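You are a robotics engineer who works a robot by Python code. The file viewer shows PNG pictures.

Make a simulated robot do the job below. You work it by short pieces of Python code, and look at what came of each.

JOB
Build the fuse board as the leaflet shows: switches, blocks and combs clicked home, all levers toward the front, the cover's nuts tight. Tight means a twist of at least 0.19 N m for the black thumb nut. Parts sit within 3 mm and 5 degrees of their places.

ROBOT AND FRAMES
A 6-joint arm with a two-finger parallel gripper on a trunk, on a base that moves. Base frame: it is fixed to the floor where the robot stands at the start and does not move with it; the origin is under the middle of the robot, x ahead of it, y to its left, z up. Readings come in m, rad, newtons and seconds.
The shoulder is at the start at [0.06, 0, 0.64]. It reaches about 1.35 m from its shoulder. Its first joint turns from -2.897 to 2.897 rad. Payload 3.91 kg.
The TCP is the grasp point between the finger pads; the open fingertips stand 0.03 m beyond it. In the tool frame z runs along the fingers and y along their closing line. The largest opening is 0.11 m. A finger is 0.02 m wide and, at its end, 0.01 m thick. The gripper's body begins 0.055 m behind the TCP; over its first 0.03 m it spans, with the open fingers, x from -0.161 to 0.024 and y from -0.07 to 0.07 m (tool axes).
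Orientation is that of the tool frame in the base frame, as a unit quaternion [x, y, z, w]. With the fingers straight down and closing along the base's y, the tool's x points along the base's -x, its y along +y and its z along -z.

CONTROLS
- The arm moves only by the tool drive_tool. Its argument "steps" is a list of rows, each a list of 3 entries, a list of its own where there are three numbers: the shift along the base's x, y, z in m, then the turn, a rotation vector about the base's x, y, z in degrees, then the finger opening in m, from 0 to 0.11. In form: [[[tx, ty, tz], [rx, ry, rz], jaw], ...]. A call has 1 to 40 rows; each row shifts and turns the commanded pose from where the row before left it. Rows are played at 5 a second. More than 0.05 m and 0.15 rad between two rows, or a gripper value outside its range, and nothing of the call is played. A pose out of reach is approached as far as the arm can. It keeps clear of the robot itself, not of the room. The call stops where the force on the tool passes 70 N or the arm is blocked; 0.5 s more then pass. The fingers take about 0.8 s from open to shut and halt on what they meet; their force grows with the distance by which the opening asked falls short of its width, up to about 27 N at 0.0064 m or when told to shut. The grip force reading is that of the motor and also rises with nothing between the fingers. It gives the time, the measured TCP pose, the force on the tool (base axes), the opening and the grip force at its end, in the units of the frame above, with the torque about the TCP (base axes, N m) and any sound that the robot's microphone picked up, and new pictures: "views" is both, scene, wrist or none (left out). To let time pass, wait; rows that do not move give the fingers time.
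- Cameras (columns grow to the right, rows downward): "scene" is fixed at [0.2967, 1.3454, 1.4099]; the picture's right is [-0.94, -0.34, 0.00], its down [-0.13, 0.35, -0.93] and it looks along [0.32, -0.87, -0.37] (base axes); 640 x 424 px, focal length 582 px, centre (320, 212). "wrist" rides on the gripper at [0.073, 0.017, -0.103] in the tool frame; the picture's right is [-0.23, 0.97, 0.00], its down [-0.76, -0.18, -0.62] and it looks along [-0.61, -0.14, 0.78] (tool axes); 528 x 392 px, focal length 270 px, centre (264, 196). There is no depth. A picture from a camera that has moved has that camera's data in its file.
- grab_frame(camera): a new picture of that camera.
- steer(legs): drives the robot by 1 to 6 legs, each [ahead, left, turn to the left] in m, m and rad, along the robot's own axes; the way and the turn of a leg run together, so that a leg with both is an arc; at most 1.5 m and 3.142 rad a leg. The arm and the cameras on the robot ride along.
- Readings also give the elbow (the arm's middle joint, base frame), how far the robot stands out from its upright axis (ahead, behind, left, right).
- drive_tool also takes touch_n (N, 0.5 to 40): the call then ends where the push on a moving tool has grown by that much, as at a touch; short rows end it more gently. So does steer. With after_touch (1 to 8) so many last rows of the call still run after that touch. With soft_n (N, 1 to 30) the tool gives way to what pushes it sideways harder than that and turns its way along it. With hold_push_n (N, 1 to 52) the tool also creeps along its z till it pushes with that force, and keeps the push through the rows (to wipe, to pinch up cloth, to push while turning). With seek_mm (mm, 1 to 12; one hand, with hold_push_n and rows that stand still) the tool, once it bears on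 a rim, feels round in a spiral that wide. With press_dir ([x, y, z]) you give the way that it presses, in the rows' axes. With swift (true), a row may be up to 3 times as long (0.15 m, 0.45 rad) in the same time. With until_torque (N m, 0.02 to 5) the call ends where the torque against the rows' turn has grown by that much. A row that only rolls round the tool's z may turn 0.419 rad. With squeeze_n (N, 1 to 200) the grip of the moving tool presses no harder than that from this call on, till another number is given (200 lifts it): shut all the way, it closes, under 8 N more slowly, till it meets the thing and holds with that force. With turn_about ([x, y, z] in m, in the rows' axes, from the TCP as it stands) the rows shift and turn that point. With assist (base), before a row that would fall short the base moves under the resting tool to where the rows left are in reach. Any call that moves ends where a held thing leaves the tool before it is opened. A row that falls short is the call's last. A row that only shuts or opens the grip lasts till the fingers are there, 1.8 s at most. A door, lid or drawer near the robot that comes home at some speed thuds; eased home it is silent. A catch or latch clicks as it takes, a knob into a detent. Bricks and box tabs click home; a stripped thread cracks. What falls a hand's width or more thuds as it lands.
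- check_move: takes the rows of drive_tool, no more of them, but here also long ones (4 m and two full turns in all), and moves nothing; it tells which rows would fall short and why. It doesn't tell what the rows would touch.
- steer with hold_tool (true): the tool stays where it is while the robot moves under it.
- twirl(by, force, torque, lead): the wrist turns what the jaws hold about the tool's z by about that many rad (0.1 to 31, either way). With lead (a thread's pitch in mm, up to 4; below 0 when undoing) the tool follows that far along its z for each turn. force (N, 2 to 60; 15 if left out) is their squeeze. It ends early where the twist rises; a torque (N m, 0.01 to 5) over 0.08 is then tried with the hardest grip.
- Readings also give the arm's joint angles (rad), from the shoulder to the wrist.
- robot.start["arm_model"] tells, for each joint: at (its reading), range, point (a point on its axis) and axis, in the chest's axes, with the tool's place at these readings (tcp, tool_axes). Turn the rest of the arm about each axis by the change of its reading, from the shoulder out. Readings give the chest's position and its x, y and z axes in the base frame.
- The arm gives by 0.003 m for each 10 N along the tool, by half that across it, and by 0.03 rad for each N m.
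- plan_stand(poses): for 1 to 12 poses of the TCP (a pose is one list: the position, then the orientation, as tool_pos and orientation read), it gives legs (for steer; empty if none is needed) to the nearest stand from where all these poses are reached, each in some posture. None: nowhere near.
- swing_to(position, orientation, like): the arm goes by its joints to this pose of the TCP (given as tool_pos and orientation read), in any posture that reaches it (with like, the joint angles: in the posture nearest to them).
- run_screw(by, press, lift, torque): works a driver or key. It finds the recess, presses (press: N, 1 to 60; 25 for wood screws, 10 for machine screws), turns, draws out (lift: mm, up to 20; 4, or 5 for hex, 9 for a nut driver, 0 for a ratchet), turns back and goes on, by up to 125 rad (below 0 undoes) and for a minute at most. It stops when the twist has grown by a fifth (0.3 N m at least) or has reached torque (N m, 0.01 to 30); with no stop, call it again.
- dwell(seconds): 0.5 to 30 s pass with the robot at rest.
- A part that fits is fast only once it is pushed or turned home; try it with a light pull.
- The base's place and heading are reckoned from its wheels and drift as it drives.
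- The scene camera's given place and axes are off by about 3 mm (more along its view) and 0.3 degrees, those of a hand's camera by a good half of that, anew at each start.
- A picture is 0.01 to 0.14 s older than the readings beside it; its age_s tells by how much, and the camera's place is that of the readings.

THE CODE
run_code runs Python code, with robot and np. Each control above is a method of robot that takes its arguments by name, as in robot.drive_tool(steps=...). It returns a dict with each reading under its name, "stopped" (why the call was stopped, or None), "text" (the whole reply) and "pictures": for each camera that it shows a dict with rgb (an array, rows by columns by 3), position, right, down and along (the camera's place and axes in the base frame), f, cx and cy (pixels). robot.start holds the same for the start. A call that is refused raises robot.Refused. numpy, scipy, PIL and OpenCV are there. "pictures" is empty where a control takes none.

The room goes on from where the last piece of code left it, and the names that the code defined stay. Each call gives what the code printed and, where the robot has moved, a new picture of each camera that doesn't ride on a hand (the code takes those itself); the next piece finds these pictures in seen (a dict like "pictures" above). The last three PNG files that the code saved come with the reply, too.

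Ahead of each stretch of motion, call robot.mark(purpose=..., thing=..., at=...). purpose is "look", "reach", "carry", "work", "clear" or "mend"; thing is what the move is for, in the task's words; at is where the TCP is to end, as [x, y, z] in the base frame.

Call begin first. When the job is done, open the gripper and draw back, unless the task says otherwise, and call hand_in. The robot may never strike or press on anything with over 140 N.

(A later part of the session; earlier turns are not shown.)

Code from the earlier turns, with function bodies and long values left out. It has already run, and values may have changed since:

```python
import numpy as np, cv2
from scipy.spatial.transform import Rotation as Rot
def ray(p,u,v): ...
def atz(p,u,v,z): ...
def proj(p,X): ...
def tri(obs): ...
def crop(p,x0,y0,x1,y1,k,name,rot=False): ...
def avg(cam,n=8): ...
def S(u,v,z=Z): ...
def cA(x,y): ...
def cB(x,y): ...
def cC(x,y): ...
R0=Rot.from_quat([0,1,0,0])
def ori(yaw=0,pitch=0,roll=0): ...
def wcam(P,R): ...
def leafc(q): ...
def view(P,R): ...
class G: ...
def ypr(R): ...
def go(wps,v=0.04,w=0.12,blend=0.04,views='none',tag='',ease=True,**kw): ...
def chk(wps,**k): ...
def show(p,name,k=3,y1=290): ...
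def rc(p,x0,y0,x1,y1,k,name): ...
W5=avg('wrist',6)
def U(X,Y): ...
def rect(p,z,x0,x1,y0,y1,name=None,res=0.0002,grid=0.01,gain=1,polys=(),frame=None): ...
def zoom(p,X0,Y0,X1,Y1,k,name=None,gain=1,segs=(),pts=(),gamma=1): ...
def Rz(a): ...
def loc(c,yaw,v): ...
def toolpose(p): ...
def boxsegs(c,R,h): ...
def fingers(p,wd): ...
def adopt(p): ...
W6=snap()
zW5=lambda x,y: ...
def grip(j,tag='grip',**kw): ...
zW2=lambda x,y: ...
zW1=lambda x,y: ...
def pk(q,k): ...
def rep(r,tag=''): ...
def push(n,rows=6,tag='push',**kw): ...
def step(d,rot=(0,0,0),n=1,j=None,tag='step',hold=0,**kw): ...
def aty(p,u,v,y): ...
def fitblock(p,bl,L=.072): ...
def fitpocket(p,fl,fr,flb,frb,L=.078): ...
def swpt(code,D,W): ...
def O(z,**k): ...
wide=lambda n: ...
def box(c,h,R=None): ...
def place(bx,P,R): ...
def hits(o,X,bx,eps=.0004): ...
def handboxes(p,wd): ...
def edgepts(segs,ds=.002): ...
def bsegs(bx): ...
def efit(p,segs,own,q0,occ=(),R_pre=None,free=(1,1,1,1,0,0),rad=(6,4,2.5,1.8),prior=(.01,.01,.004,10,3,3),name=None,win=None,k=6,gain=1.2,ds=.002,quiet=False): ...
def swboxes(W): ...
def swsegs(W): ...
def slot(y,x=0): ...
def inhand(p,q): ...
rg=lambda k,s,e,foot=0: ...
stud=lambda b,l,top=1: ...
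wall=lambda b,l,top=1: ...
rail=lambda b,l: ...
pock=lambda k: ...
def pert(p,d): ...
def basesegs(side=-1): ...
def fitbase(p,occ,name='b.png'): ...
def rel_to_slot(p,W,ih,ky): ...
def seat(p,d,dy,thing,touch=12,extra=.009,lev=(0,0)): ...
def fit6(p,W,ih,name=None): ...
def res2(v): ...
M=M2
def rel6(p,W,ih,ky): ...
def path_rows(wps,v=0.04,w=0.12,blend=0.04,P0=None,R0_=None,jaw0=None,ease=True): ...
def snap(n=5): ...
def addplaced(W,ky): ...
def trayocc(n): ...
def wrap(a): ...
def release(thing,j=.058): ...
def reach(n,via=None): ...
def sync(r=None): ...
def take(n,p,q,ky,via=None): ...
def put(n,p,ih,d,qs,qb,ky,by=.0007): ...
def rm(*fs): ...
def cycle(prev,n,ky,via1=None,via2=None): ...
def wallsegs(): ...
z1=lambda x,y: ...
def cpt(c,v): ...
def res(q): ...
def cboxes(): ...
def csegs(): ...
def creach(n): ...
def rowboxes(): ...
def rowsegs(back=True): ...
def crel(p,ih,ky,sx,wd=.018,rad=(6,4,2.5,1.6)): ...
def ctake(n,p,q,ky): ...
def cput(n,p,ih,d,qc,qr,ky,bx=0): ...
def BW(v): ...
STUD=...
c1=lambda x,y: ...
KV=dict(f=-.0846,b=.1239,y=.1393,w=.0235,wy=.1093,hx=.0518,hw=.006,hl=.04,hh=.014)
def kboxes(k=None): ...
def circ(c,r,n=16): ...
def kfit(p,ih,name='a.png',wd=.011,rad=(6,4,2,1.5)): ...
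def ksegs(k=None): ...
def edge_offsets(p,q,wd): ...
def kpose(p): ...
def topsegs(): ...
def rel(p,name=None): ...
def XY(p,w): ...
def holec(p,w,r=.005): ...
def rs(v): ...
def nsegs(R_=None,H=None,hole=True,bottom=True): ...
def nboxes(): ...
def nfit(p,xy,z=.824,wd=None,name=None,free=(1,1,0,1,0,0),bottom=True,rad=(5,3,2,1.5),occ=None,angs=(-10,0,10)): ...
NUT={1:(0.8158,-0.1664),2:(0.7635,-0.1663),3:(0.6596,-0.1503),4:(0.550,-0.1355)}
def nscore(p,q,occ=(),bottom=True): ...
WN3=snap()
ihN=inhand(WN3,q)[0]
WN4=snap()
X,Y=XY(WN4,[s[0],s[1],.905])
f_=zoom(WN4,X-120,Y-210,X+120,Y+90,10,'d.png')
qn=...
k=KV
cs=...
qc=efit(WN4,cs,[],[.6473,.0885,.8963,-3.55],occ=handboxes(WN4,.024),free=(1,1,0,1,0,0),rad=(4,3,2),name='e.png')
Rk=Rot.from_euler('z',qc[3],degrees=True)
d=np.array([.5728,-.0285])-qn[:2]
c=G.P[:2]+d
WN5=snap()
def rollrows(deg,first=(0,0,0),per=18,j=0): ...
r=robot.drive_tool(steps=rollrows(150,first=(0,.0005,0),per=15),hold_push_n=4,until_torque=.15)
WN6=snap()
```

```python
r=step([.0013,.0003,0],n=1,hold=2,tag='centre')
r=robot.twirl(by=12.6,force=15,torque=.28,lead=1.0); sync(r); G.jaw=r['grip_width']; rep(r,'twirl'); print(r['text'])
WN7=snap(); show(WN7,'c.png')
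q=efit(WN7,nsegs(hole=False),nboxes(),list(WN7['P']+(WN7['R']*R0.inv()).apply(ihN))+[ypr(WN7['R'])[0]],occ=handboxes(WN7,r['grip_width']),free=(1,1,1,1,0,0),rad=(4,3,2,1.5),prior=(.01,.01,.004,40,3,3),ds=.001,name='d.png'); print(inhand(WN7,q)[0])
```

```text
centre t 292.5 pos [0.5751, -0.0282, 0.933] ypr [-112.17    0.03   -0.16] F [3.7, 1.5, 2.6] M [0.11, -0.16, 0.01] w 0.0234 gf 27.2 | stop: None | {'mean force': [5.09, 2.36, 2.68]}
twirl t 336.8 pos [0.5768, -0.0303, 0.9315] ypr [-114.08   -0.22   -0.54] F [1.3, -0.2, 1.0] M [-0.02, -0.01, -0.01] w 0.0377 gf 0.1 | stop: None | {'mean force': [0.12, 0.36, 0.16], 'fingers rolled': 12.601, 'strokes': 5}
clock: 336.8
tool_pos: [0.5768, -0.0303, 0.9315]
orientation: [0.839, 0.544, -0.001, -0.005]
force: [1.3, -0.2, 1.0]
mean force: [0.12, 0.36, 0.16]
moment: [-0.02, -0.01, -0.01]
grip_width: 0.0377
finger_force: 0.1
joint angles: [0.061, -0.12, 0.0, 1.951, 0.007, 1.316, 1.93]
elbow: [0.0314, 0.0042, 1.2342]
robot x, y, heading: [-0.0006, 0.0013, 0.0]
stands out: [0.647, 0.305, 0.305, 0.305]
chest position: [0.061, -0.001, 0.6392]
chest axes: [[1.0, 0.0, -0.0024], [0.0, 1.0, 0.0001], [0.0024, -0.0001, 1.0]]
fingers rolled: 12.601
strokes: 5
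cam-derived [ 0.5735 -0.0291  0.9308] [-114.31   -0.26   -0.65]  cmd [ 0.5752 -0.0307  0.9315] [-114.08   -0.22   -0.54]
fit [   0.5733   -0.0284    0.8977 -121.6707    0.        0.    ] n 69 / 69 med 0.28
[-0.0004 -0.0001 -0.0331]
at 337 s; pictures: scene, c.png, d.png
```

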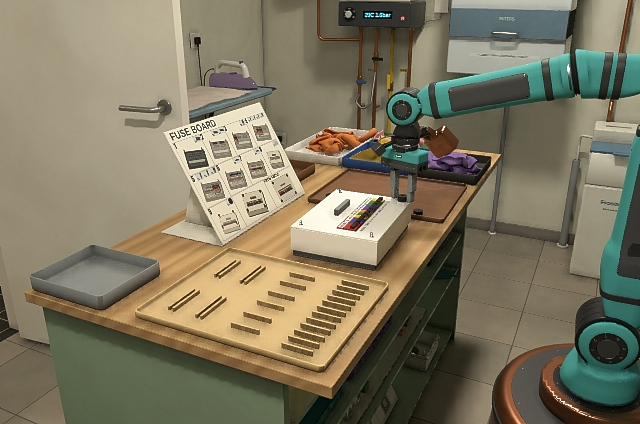

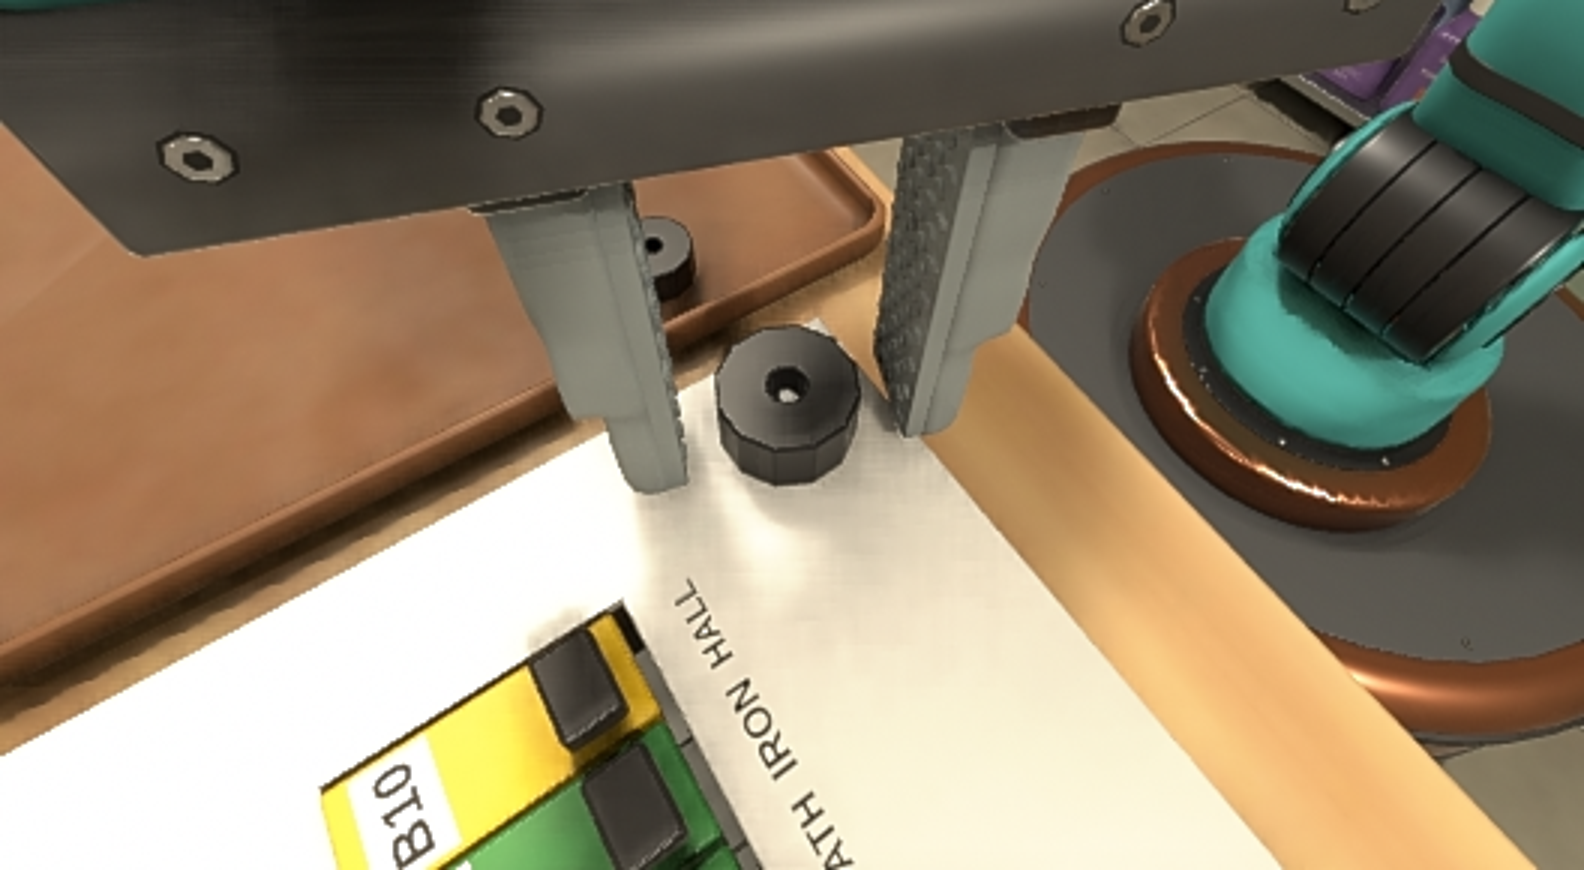

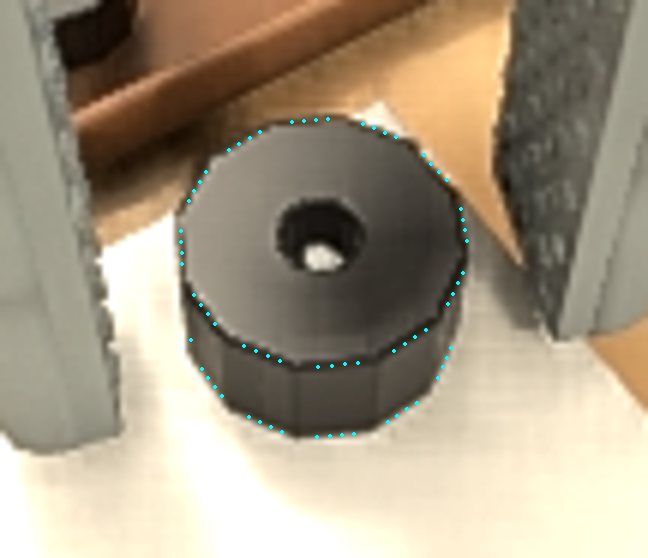

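```python
def nutlook(name='d.png',w=None):
    p=snap(); w=w or G.last['grip_width']
    q=efit(p,nsegs(hole=False),nboxes(),list(p['P']+(p['R']*R0.inv()).apply([0,0,-.0325]))+[ypr(p['R'])[0]],occ=handboxes(p,w),free=(1,1,1,1,0,0),rad=(4,3,2,1.5),prior=(.01,.01,.004,40,3,3),ds=.001,name=name); print('in hand',inhand(p,q)[0]); return p,q
r=robot.twirl(by=19,force=15,torque=.28,lead=1.0); sync(r); G.jaw=r['grip_width']; rep(r,'twirl'); print(r['text'])
WN8,q=nutlook(); show(WN8,'c.png')
```

```text
twirl t 379.5 pos [0.5748, -0.0286, 0.9294] ypr [-111.03   -0.41    0.01] F [-0.1, -0.1, -0.3] M [-0.01, 0.02, 0.0] w 0.0372 gf 0.1 | stop: the twist at the wrist rose to the torque asked for | {'mean force': [-0.05, 0.15, -0.16], 'fingers rolled': 9.477, 'strokes': 5}
clock: 379.5
tool_pos: [0.5748, -0.0286, 0.9294]
orientation: [0.824, 0.566, 0.003, -0.002]
force: [-0.1, -0.1, -0.3]
mean force: [-0.05, 0.15, -0.16]
moment: [-0.01, 0.02, 0.0]
grip_width: 0.0372
finger_force: 0.1
joint angles: [0.058, -0.124, 0.0, 1.96, 0.007, 1.302, 1.878]
elbow: [0.0314, -0.0023, 1.2327]
robot x, y, heading: [-0.0006, 0.0013, 0.0]
stands out: [0.641, 0.305, 0.305, 0.305]
chest position: [0.061, -0.001, 0.6392]
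chest axes: [[1.0, 0.0, -0.0024], [0.0, 1.0, 0.0001], [0.0024, -0.0001, 1.0]]
fingers rolled: 9.477
strokes: 5
stopped: the twist at the wrist rose to the torque asked for
cam-derived [ 0.5724 -0.0295  0.928 ] [-110.99   -0.54   -0.01]  cmd [ 0.5732 -0.0291  0.9294] [-111.03   -0.41    0.01]
fit [  0.573   -0.0297   0.8957 -98.8103   0.       0.    ] n 69 / 69 med 0.26
in hand [ 0.0003  0.0006 -0.0323]
at 380 s; pictures: scene, d.png, c.png
```

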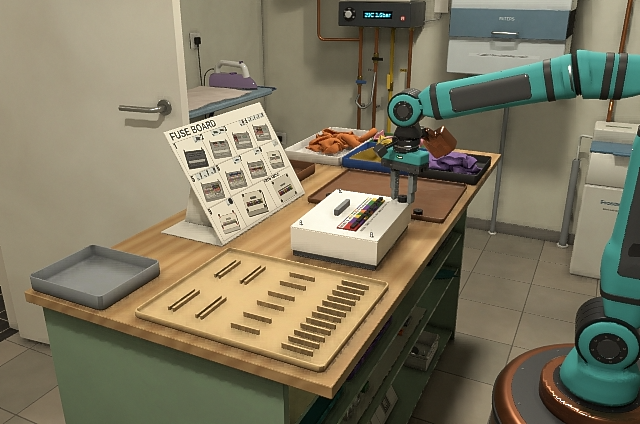

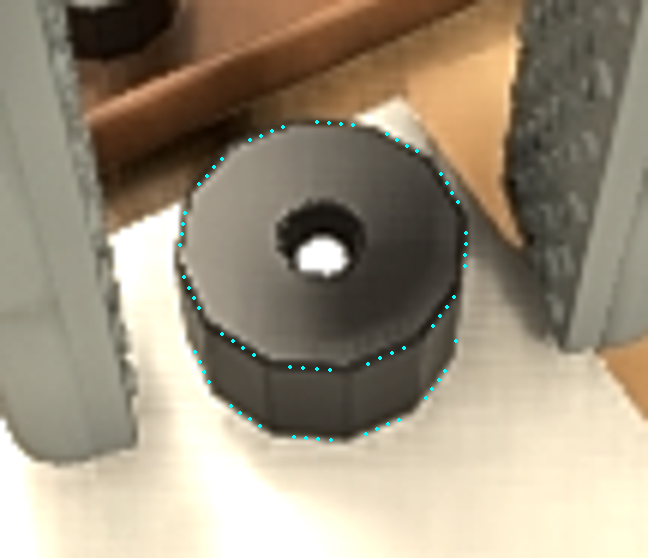

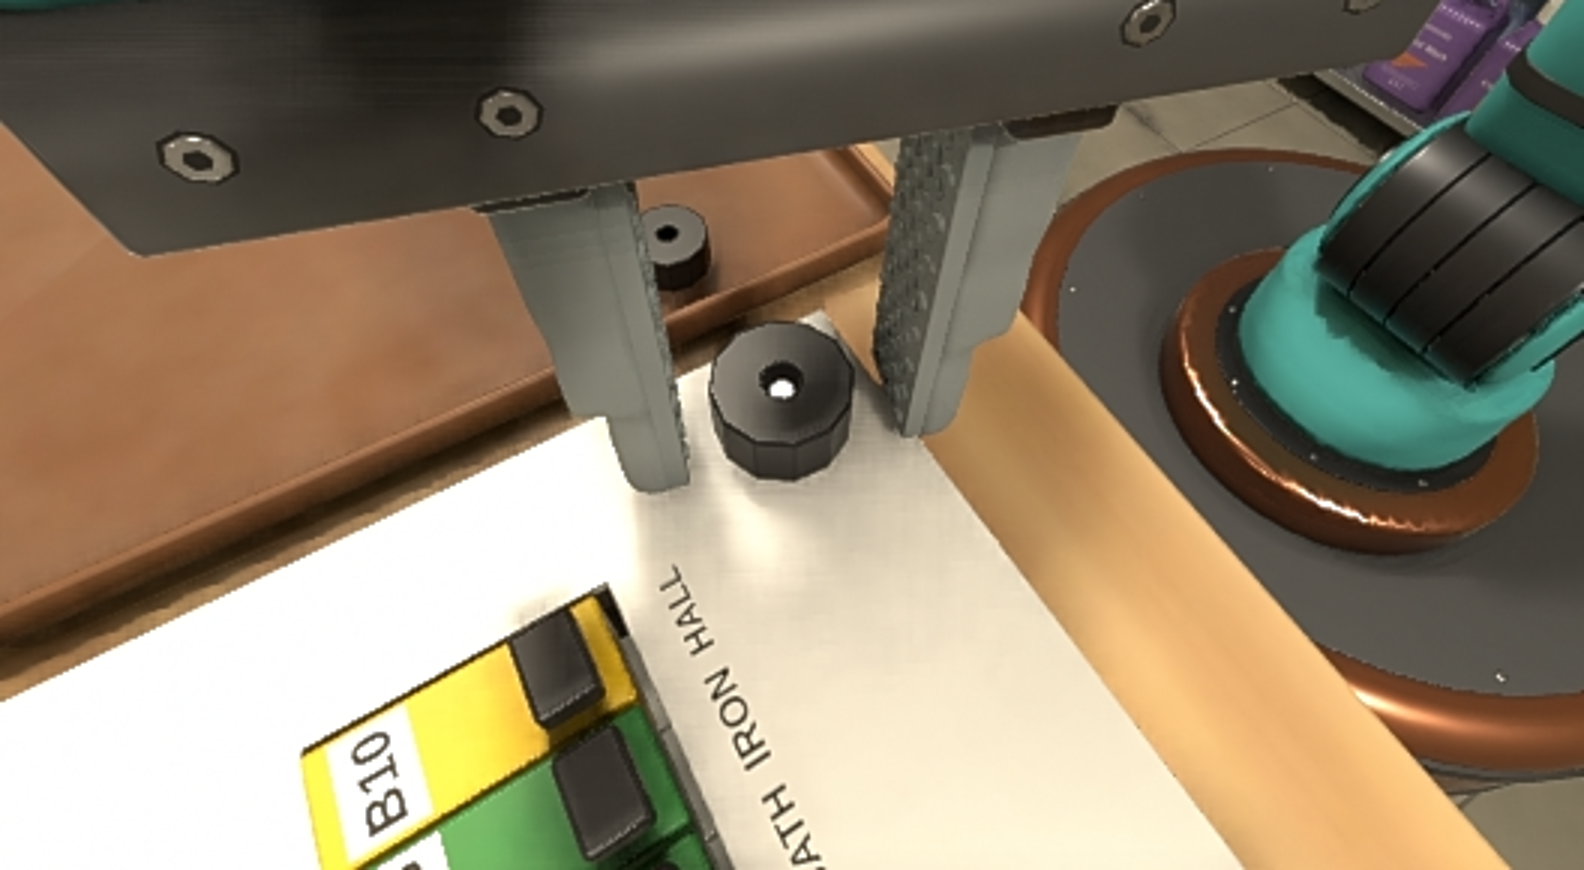

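```python
def nbest(p,xy,z=.8255,wd=None,name=None,fz=0):
    occ=handboxes(p,wd) if wd else []
    out=[]
    for a in (-12,-6,0,6,12):
        q=efit(p,nsegs(hole=False),nboxes(),[xy[0],xy[1],z,a],occ=occ,free=(1,1,fz,1,0,0),rad=(6,4,2.5,1.5,1.2,1.2),prior=(.01,.01,.002,60,3,3),ds=.001,quiet=True)
        out.append((nscore(p,q,occ),q))
    out.sort(key=lambda t:-t[0]); q=out[0][1].copy(); q[3]=(q[3]+15)%30-15
    print([(round(s,3),round((t[3]+15)%30-15,1)) for s,t in out],q[:4])
    if name: efit(p,nsegs(hole=False),nboxes(),q,occ=occ,free=(1,1,fz,1,0,0),rad=(1.2,),prior=(.01,.01,.002,60,3,3),ds=.001,quiet=True,name=name)
    return q
NR=.0130; NH=.014
nbest(WN3,NUT[4],name='c.png'); nbest(WN5,NUT[4],name='d.png'); nbest(WN8,NUT[4],wd=.037)
nbest(WN5,NUT[2]); nbest(WN5,NUT[1]); nbest(W5,NUT[2]); nbest(W6,NUT[1]);
```

```text
[(np.float64(0.176), np.float64(-12.4)), (np.float64(0.175), np.float64(-11.7)), (np.float64(0.173), np.float64(-11.6)), (np.float64(0.172), np.float64(-11.6)), (np.float64(0.172), np.float64(-11.4))] [  0.5502  -0.1308   0.8255 -12.3525]
[(np.float64(0.161), np.float64(-12.8)), (np.float64(0.16), np.float64(-12.8)), (np.float64(0.159), np.float64(-13.5)), (np.float64(0.159), np.float64(-12.9)), (np.float64(0.156), np.float64(-12.5))] [  0.5504  -0.1306   0.8255 -12.8317]
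[(np.float64(0.292), np.float64(-14.6)), (np.float64(0.259), np.float64(-14.4)), (np.float64(0.216), np.float64(9.1)), (np.float64(0.174), np.float64(-14.5)), (np.float64(0.099), np.float64(13.4))] [  0.5502  -0.1307   0.8255 -14.6077]
[(np.float64(0.31), np.float64(0.7)), (np.float64(0.31), np.float64(5.6)), (np.float64(0.31), np.float64(5.3)), (np.float64(0.309), np.float64(3.4)), (np.float64(0.307), np.float64(6.2))] [ 0.7629 -0.1689  0.8255  0.7018]
[(np.float64(0.313), np.float64(6.9)), (np.float64(0.306), np.float64(14.3)), (np.float64(0.299), np.float64(0.4)), (np.float64(0.297), np.float64(-2.0)), (np.float64(0.295), np.float64(-0.9))] [ 0.8155 -0.1681  0.8255  6.9314]
[(np.float64(0.226), np.float64(1.2)), (np.float64(0.226), np.float64(0.5)), (np.float64(0.225), np.float64(-0.3)), (np.float64(0.223), np.float64(3.1)), (np.float64(0.196), np.float64(-8.0))] [ 0.7635 -0.1666  0.8255  1.2167]
[(np.float64(0.279), np.float64(-4.8)), (np.float64(0.279), np.float64(-4.7)), (np.float64(0.279), np.float64(-4.6)), (np.float64(0.279), np.float64(-4.3)), (np.float64(0.279), np.float64(-4.6))] [ 0.8151 -0.1674  0.8255 -4.7572]
at 380 s; pictures: c.png, d.png
```

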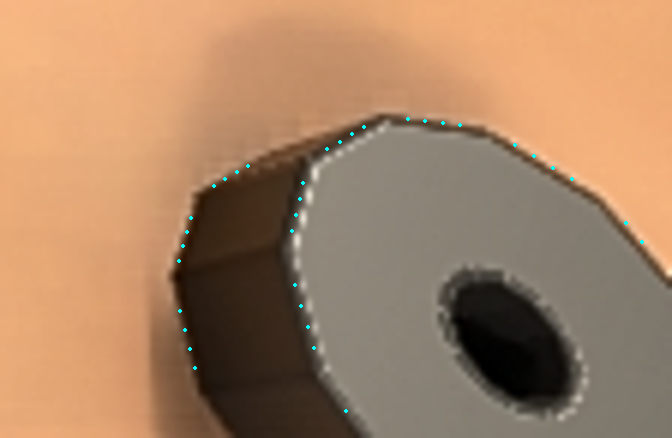

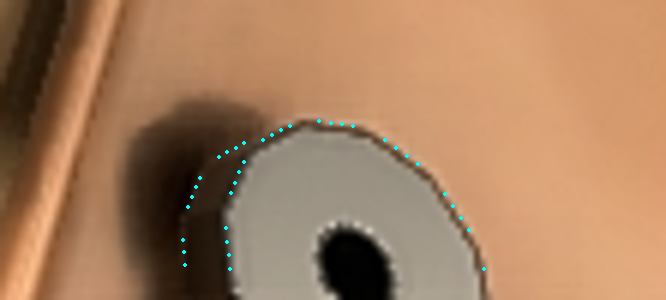

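```python
def to_nut(n,yaw,via=None):
    sync(); P0=G.P.copy(); y0=ypr(G.R)[0]
    robot.mark(purpose='reach',thing='black thumb nut',at=[float(n[0]),float(n[1]),.858])
    d=np.array(n)-P0[:2]; L=np.linalg.norm(d)
    wps=[([P0[0],P0[1],.972],ori(y0),.037,.025),([n[0],n[1]+.004,.965],ori(yaw+(y0-yaw)*.1),.037),([n[0],n[1],.888],ori(yaw),.037,.025)]
    chk(wps); r=go(wps,v=.04,w=.14,blend=.03)
    p=snap(); q=nbest(p,n,wd=.037,name='d.png',fz=1); return p,q
NUT[4]=(.5503,-.1307)
WN9,q=to_nut(NUT[4],-72.5); show(WN9,'c.png')
```

```text
12 every row is in reach
 t 382.2 pos [0.5518, -0.1316, 0.8873] ypr [-72.34  -0.25  -0.04] F [-0.3, 0.3, 0.4] M [0.02, 0.01, 0.06] w 0.0372 gf 0.1 | stop: None | {}
cam-derived [ 0.5503 -0.1306  0.8881] [-72.41  -0.21   0.03]  cmd [ 0.5503 -0.1307  0.888 ] [-72.5  -0.    0. ]
[(np.float64(0.341), np.float64(-11.5)), (np.float64(0.34), np.float64(-11.5)), (np.float64(0.338), np.float64(-12.3)), (np.float64(0.335), np.float64(-12.1)), (np.float64(0.334), np.float64(-12.3))] [  0.5505  -0.133    0.8194 -11.5334]
at 382 s; pictures: scene, d.png, c.png
```

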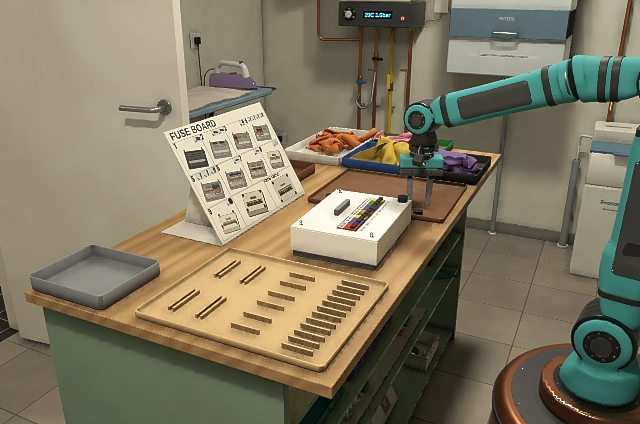

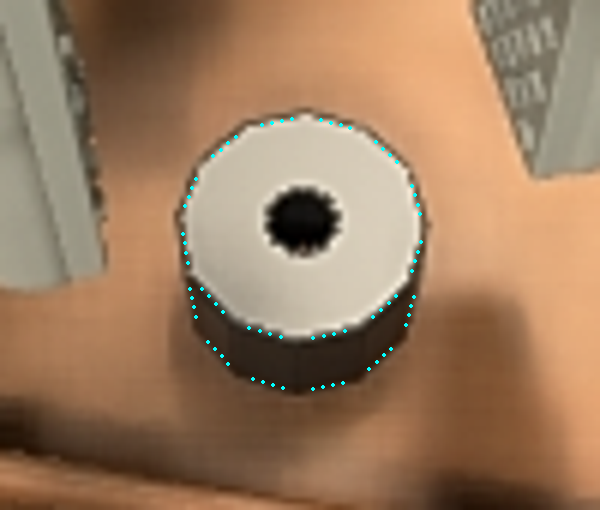

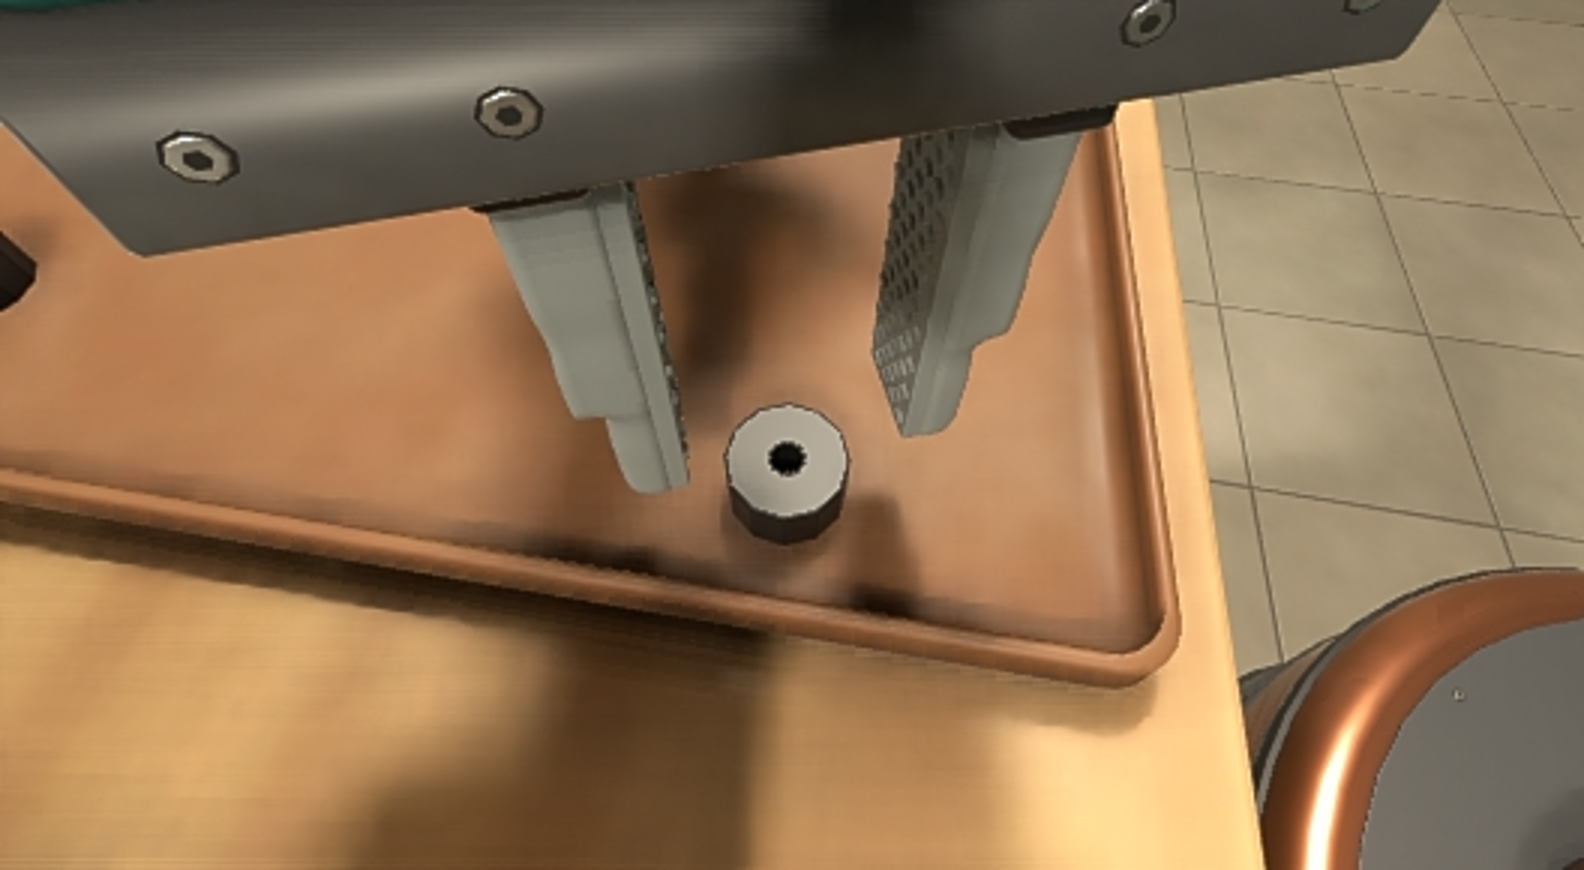

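```python
def pick_nut(p,n,yaw):
    q=nbest(p,n,wd=.037,name='d.png'); h,dh=holec(p,[q[0],q[1],.8395]); print('hole',h,dh)
    c=(q[:2]+h[:2])/2; yw=yaw+(q[3]-yaw+15)%30-15; adopt(p); print(c,yw)
    robot.mark(purpose='reach',thing='black thumb nut',at=[float(c[0]),float(c[1]),.8585])
    r=go([([c[0],c[1],.874],ori(yw),.036),([c[0],c[1],.8585],None,.036)],v=.008,blend=.006,touch_n=6,tag='down')
    assert not r['stopped']
    r=grip(0); p2,q2=nutlook('e.png'); return p2,q2
WN10,q=pick_nut(WN9,NUT[4],-72.5)
```

```text
[(np.float64(0.21), np.float64(5.7)), (np.float64(0.201), np.float64(11.9)), (np.float64(0.197), np.float64(-7.9)), (np.float64(0.195), np.float64(-11.8)), (np.float64(0.189), np.float64(-13.7))] [ 0.5505 -0.1301  0.8255  5.6706]
hole [ 0.5503 -0.1304  0.8395] 0.0071924768127947175
[ 0.5504 -0.1302] -84.32939081043037
down t 384.0 pos [0.5519, -0.1311, 0.8584] ypr [-84.16   0.16  -0.01] F [-0.7, -0.4, 0.0] M [0.04, -0.01, 0.03] w 0.0372 gf 0.0 | stop: None | {}
grip t 384.6 pos [0.5519, -0.1316, 0.8581] ypr [-84.16   0.15  -0.17] F [-0.5, -0.1, 0.4] M [0.02, 0.0, 0.01] w 0.0251 gf 26.5 | stop: None | {'mean force': [0.13, -0.19, 0.41]}
cam-derived [ 0.5501 -0.1308  0.8573] [-84.26   0.08  -0.01]  cmd [ 0.5504 -0.1302  0.8585] [-84.33  -0.     0.  ]
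fit [  0.5505  -0.1328   0.8217 -69.837    0.       0.    ] n 64 / 64 med 0.33
in hand [ 0.0019  0.0002 -0.0357]
at 385 s; pictures: scene, d.png, e.png
```

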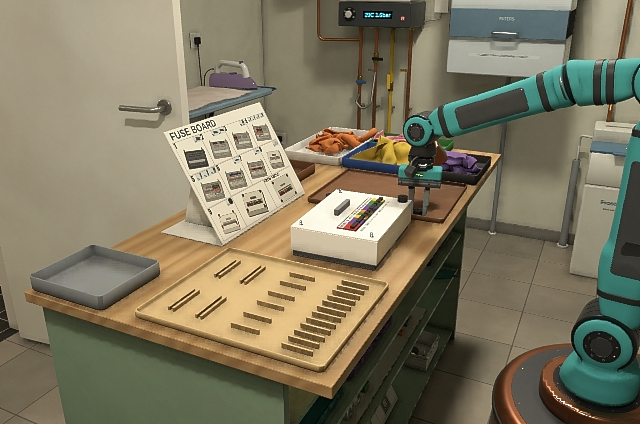

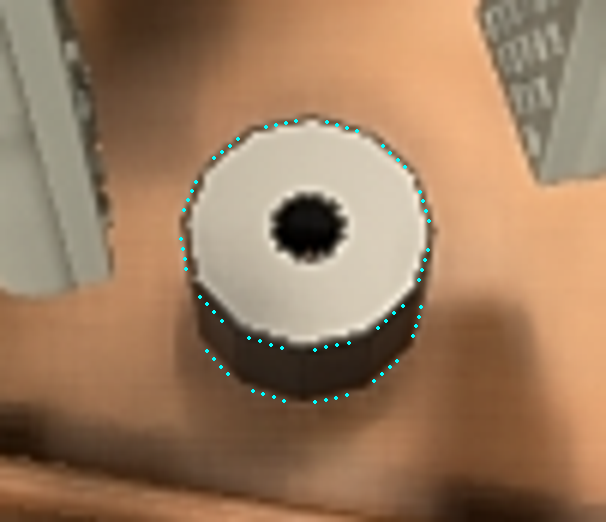

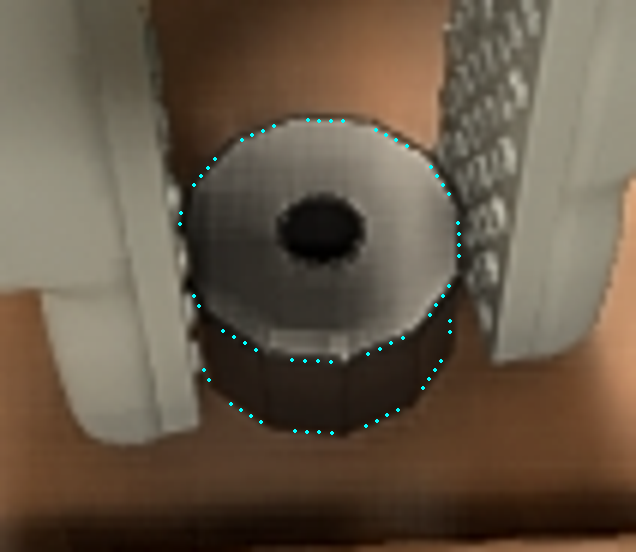

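```python
def holepix(p,guess,r=.0055):
    I=np.array(rect(p,guess[2],guess[0]-r,guess[0]+r,guess[1]-r,guess[1]+r,None,res=.0001,grid=0)).astype(float).mean(-1)
    n=I.shape[0]; ii,jj=np.mgrid[:n,:I.shape[1]]; rr=np.hypot(ii-n/2,jj-n/2)*1e-4
    t=(np.percentile(I[rr<.003],50)+np.percentile(I[(rr>.0045)&(rr<r)],15))/2; m=(I<t)&(rr<r)
    c=np.array([guess[0]+r-(ii[m].mean()+.5)*1e-4,guess[1]+r-(jj[m].mean()+.5)*1e-4,guess[2]]); return c,2*np.sqrt(m.sum()/np.pi)*1e-4
def nut_ih(p,dz=-.0186):
    Rh=p['R']*R0.inv(); g=p['P']+Rh.apply([0,0,dz]); c,d=holepix(p,g); c,d=holepix(p,c); v=Rh.inv().apply(c-p['P']); print('hole in hand',v,round(d,4)); return v
for p in (WN3,WN4,WN5,WN6,WN8,WN10): nut_ih(p)
def to_stud(key,yaw=38):
    s=STUD[key]; P0=G.P.copy(); y0=ypr(G.R)[0]
    robot.mark(purpose='carry',thing='black thumb nut',at=[float(s[0]),float(s[1]),.933])
    d=s[:2]-P0[:2]; u=d/np.linalg.norm(d)
    wps=[([P0[0],P0[1],.885],ori(y0),0,.02),([*(P0[:2]+u*.012),.98],ori(y0+(yaw-y0)*.2),0),([s[0]-.001,s[1],.977],ori(yaw),0)]
    chk(wps); r=go(wps,v=.04,w=.14,blend=.04)
    p=snap(); X,Y=XY(p,[s[0],s[1],.905]); G.f=zoom(p,X-120,Y-210,X+120,Y+90,10,'d.png',pts=[[s[0],s[1],.9062],[s[0],s[1],.8963]]); show(p,'c.png'); nut_ih(p); return p
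WN11=to_stud('FL')
```

```text
hole in hand [-0.0002  0.0003 -0.0186] 0.0066
hole in hand [-0.0001  0.0003 -0.0186] 0.0067
hole in hand [ 0.0002  0.0004 -0.0186] 0.0067
hole in hand [ 0.0001  0.0003 -0.0186] 0.007
hole in hand [ 0.0011  0.0003 -0.0186] 0.0056
hole in hand [ 0.0003  0.0003 -0.0186] 0.0069
21 every row is in reach
 t 389.2 pos [0.5907, 0.2127, 0.9754] ypr [37.81  0.07  0.22] F [-0.1, -0.1, -0.2] M [-0.01, -0.01, -0.01] w 0.025 gf 27.0 | stop: None | {}
cam-derived [0.5897 0.2127 0.9766] [37.72  0.05  0.19]  cmd [0.5886 0.2124 0.977 ] [38. -0.  0.]
hole in hand [ 0.0003  0.0001 -0.0186] 0.0065
at 389 s; pictures: scene, d.png, c.png
```

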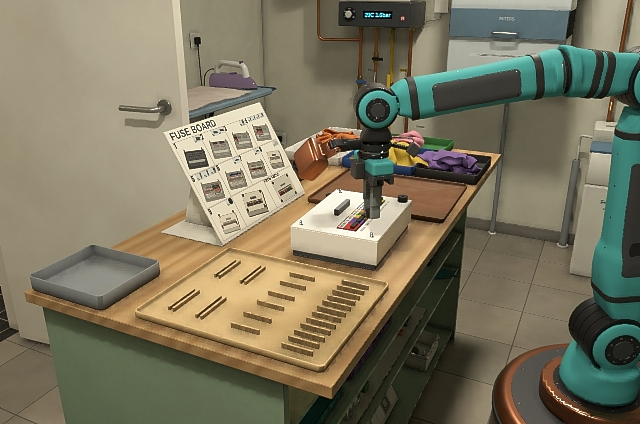

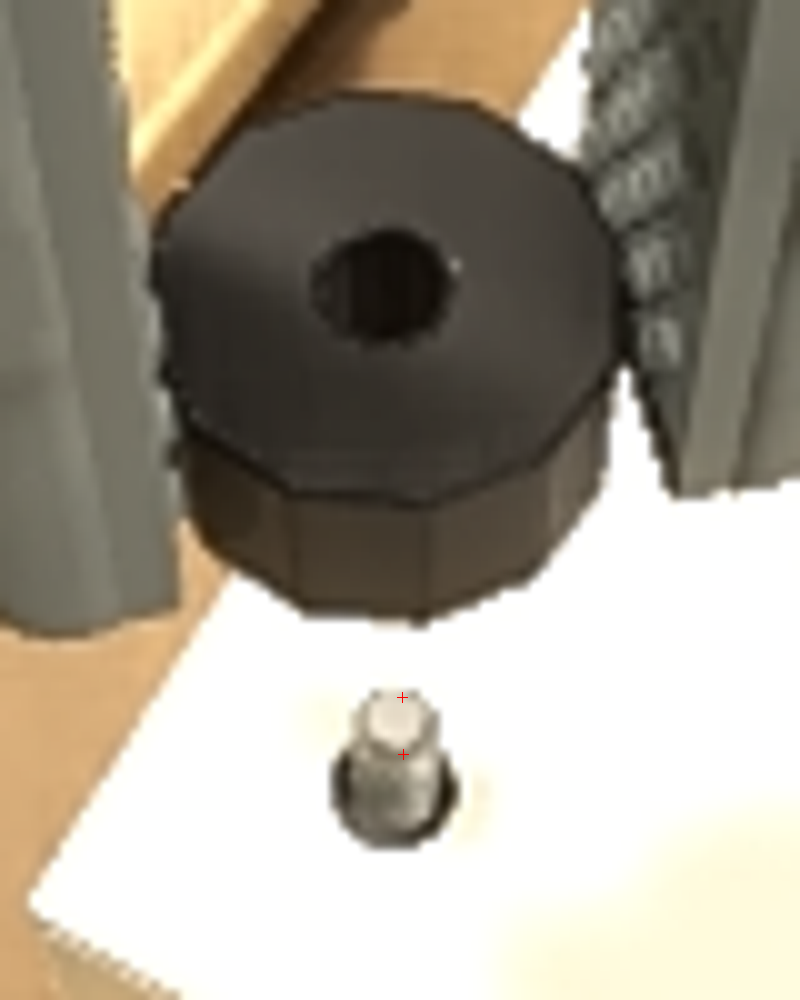

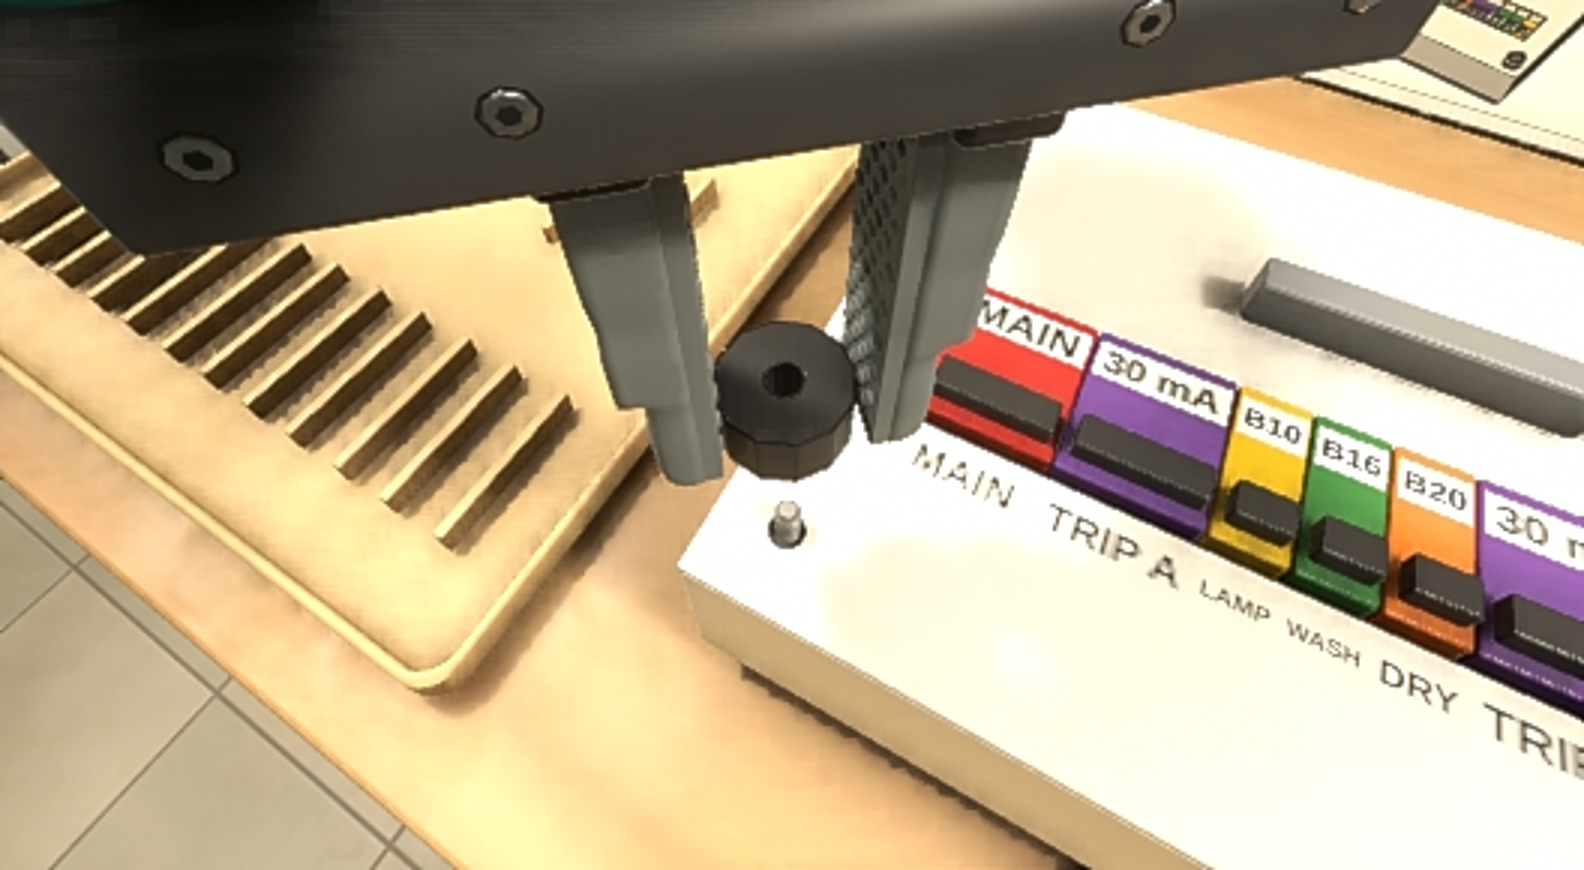

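```python
def set_nut(p,tp,bias=(.0006,.0003)):
    s=atz(p,*G.f(*tp),.9062); v=nut_ih(p); Rh=p['R']*R0.inv()
    yw=ypr(p['R'])[0]; off=(ori(yw)*R0.inv()).apply(v)
    c=s[:2]-off[:2]+bias; adopt(p); print('stud',s,'shift',c-G.P[:2])
    robot.mark(purpose='carry',thing='black thumb nut',at=[float(c[0]),float(c[1]),.933])
    r0=go([([c[0],c[1],.951],ori(yw),0,.012),([c[0],c[1],.943],None,0)],v=.005,blend=.003,tag='near')
    r=go([([c[0],c[1],.9295],None,0)],v=.002,blend=.002,touch_n=4,tag='touch')
    G.dl=np.array(r['tool_pos'])[:2]-np.array(r0['tool_pos'])[:2]; print('pushed aside',G.dl)
    p2=snap(); show(p2,'c.png'); nut_ih(p2); return p2
WN12=set_nut(WN11,(396,720))
```

```text
hole in hand [ 0.0003  0.0001 -0.0186] 0.0065
stud [0.588  0.2121 0.9062] shift [-0.0013 -0.0005]
near t 390.9 pos [0.5903, 0.211, 0.9428] ypr [37.81  0.07  0.22] F [0.5, -0.4, -0.1] M [0.02, -0.01, 0.01] w 0.025 gf 27.0 | stop: None | {}
touch t 392.9 pos [0.5894, 0.2118, 0.9333] ypr [37.7   0.07  0.22] F [0.0, -1.0, 0.6] M [0.0, -0.02, 0.01] w 0.025 gf 27.1 | stop: stopped in row 8: the force on the tool changed by as much as was asked; the commanded pose now lies on the row's line, as far along as the tool got | {'stopped in row 8': "the force on the tool changed by as much as was asked; the commanded pose now lies on the row's line, as far along as the tool got"}
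pushed aside [-0.0009  0.0008]
cam-derived [0.589  0.2122 0.9329] [37.77  0.06  0.11]  cmd [0.5885 0.2123 0.9333] [37.7   0.07  0.22]
hole in hand [ 0.0002  0.0003 -0.0186] 0.0066
at 393 s; pictures: scene, c.png
```

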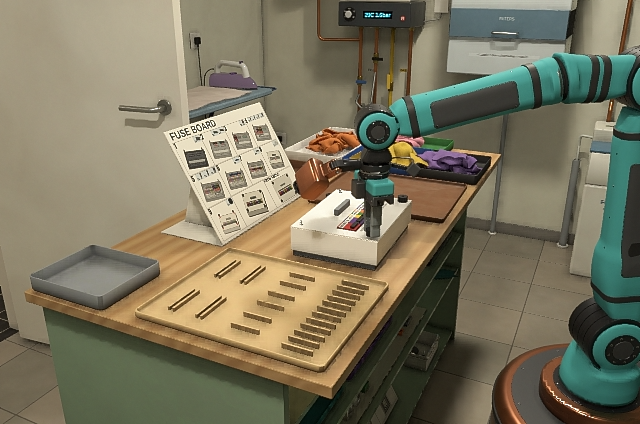

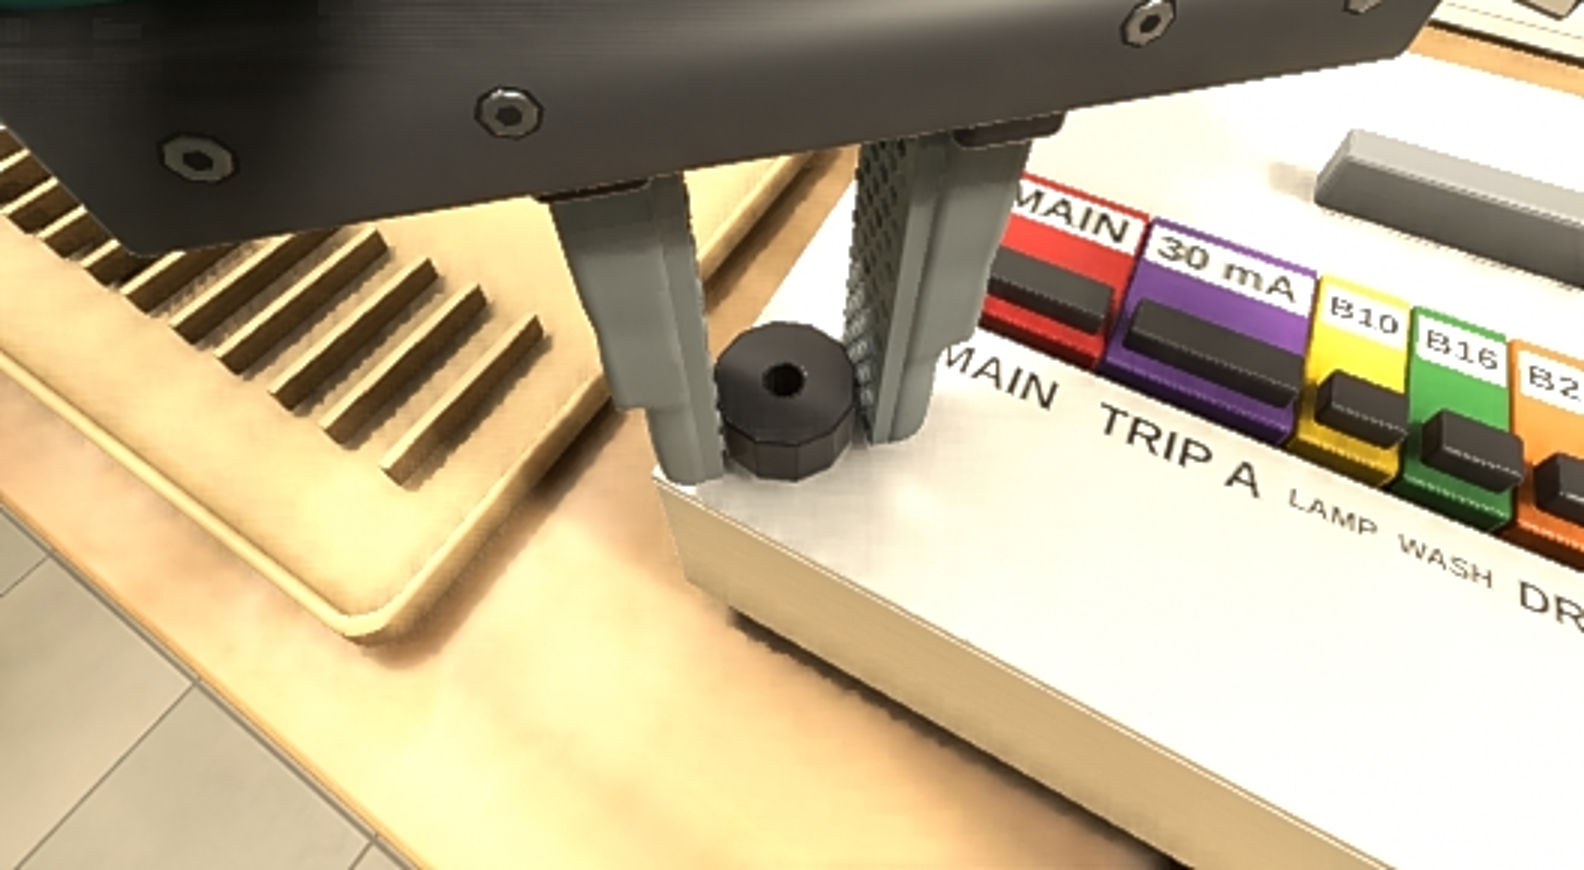

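```python
def start_nut(first=(.0003,.0003,0)):
    robot.mark(purpose='work',thing='black thumb nut',at=[float(G.P[0]),float(G.P[1]),.929])
    r=robot.drive_tool(steps=rollrows(150,first=first,per=15),hold_push_n=4,until_torque=.15); sync(r); rep(r,'start'); return r
def run_nut(by=28):
    r=robot.twirl(by=by,force=15,torque=.28,lead=1.0); sync(r); G.jaw=r['grip_width']; rep(r,'twirl')
    p,q=nutlook(); show(p,'c.png'); return p,q
r=start_nut()
```

```text
start t 395.8 pos [0.5907, 0.213, 0.9339] ypr [-112.02   -0.32   -0.06] F [3.1, 4.5, 3.0] M [0.05, -0.26, 0.01] w 0.025 gf 26.9 | stop: None | {}
at 396 s; pictures: scene
```

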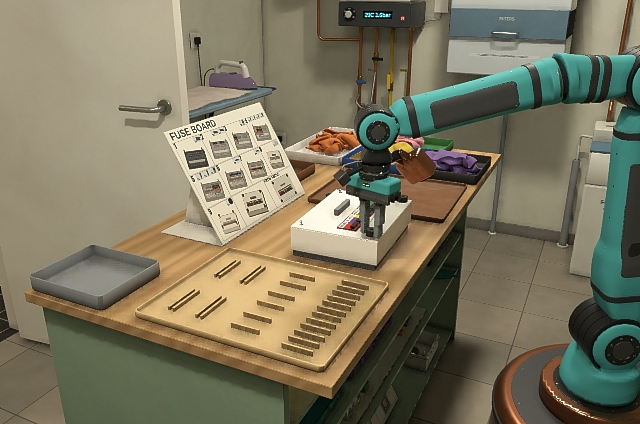

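```python
WN13,q=run_nut()
```

```text
twirl t 460.4 pos [0.5893, 0.2109, 0.9307] ypr [-122.36   -0.14    0.47] F [-0.2, 0.2, 0.6] M [0.01, -0.04, -0.03] w 0.0391 gf 0.0 | stop: None | {'mean force': [-0.31, -0.32, -0.35], 'fingers rolled': 19.024, 'strokes': 7}
cam-derived [0.5902 0.2105 0.9298] [-122.36   -0.09    0.53]  cmd [0.5876 0.2105 0.9307] [-122.36   -0.14    0.47]
fit [   0.5897    0.2112    0.8968 -111.4533    0.        0.    ] n 68 / 69 med 0.13
in hand [-0.0003 -0.0011 -0.033 ]
at 460 s; pictures: scene, d.png, c.png
```

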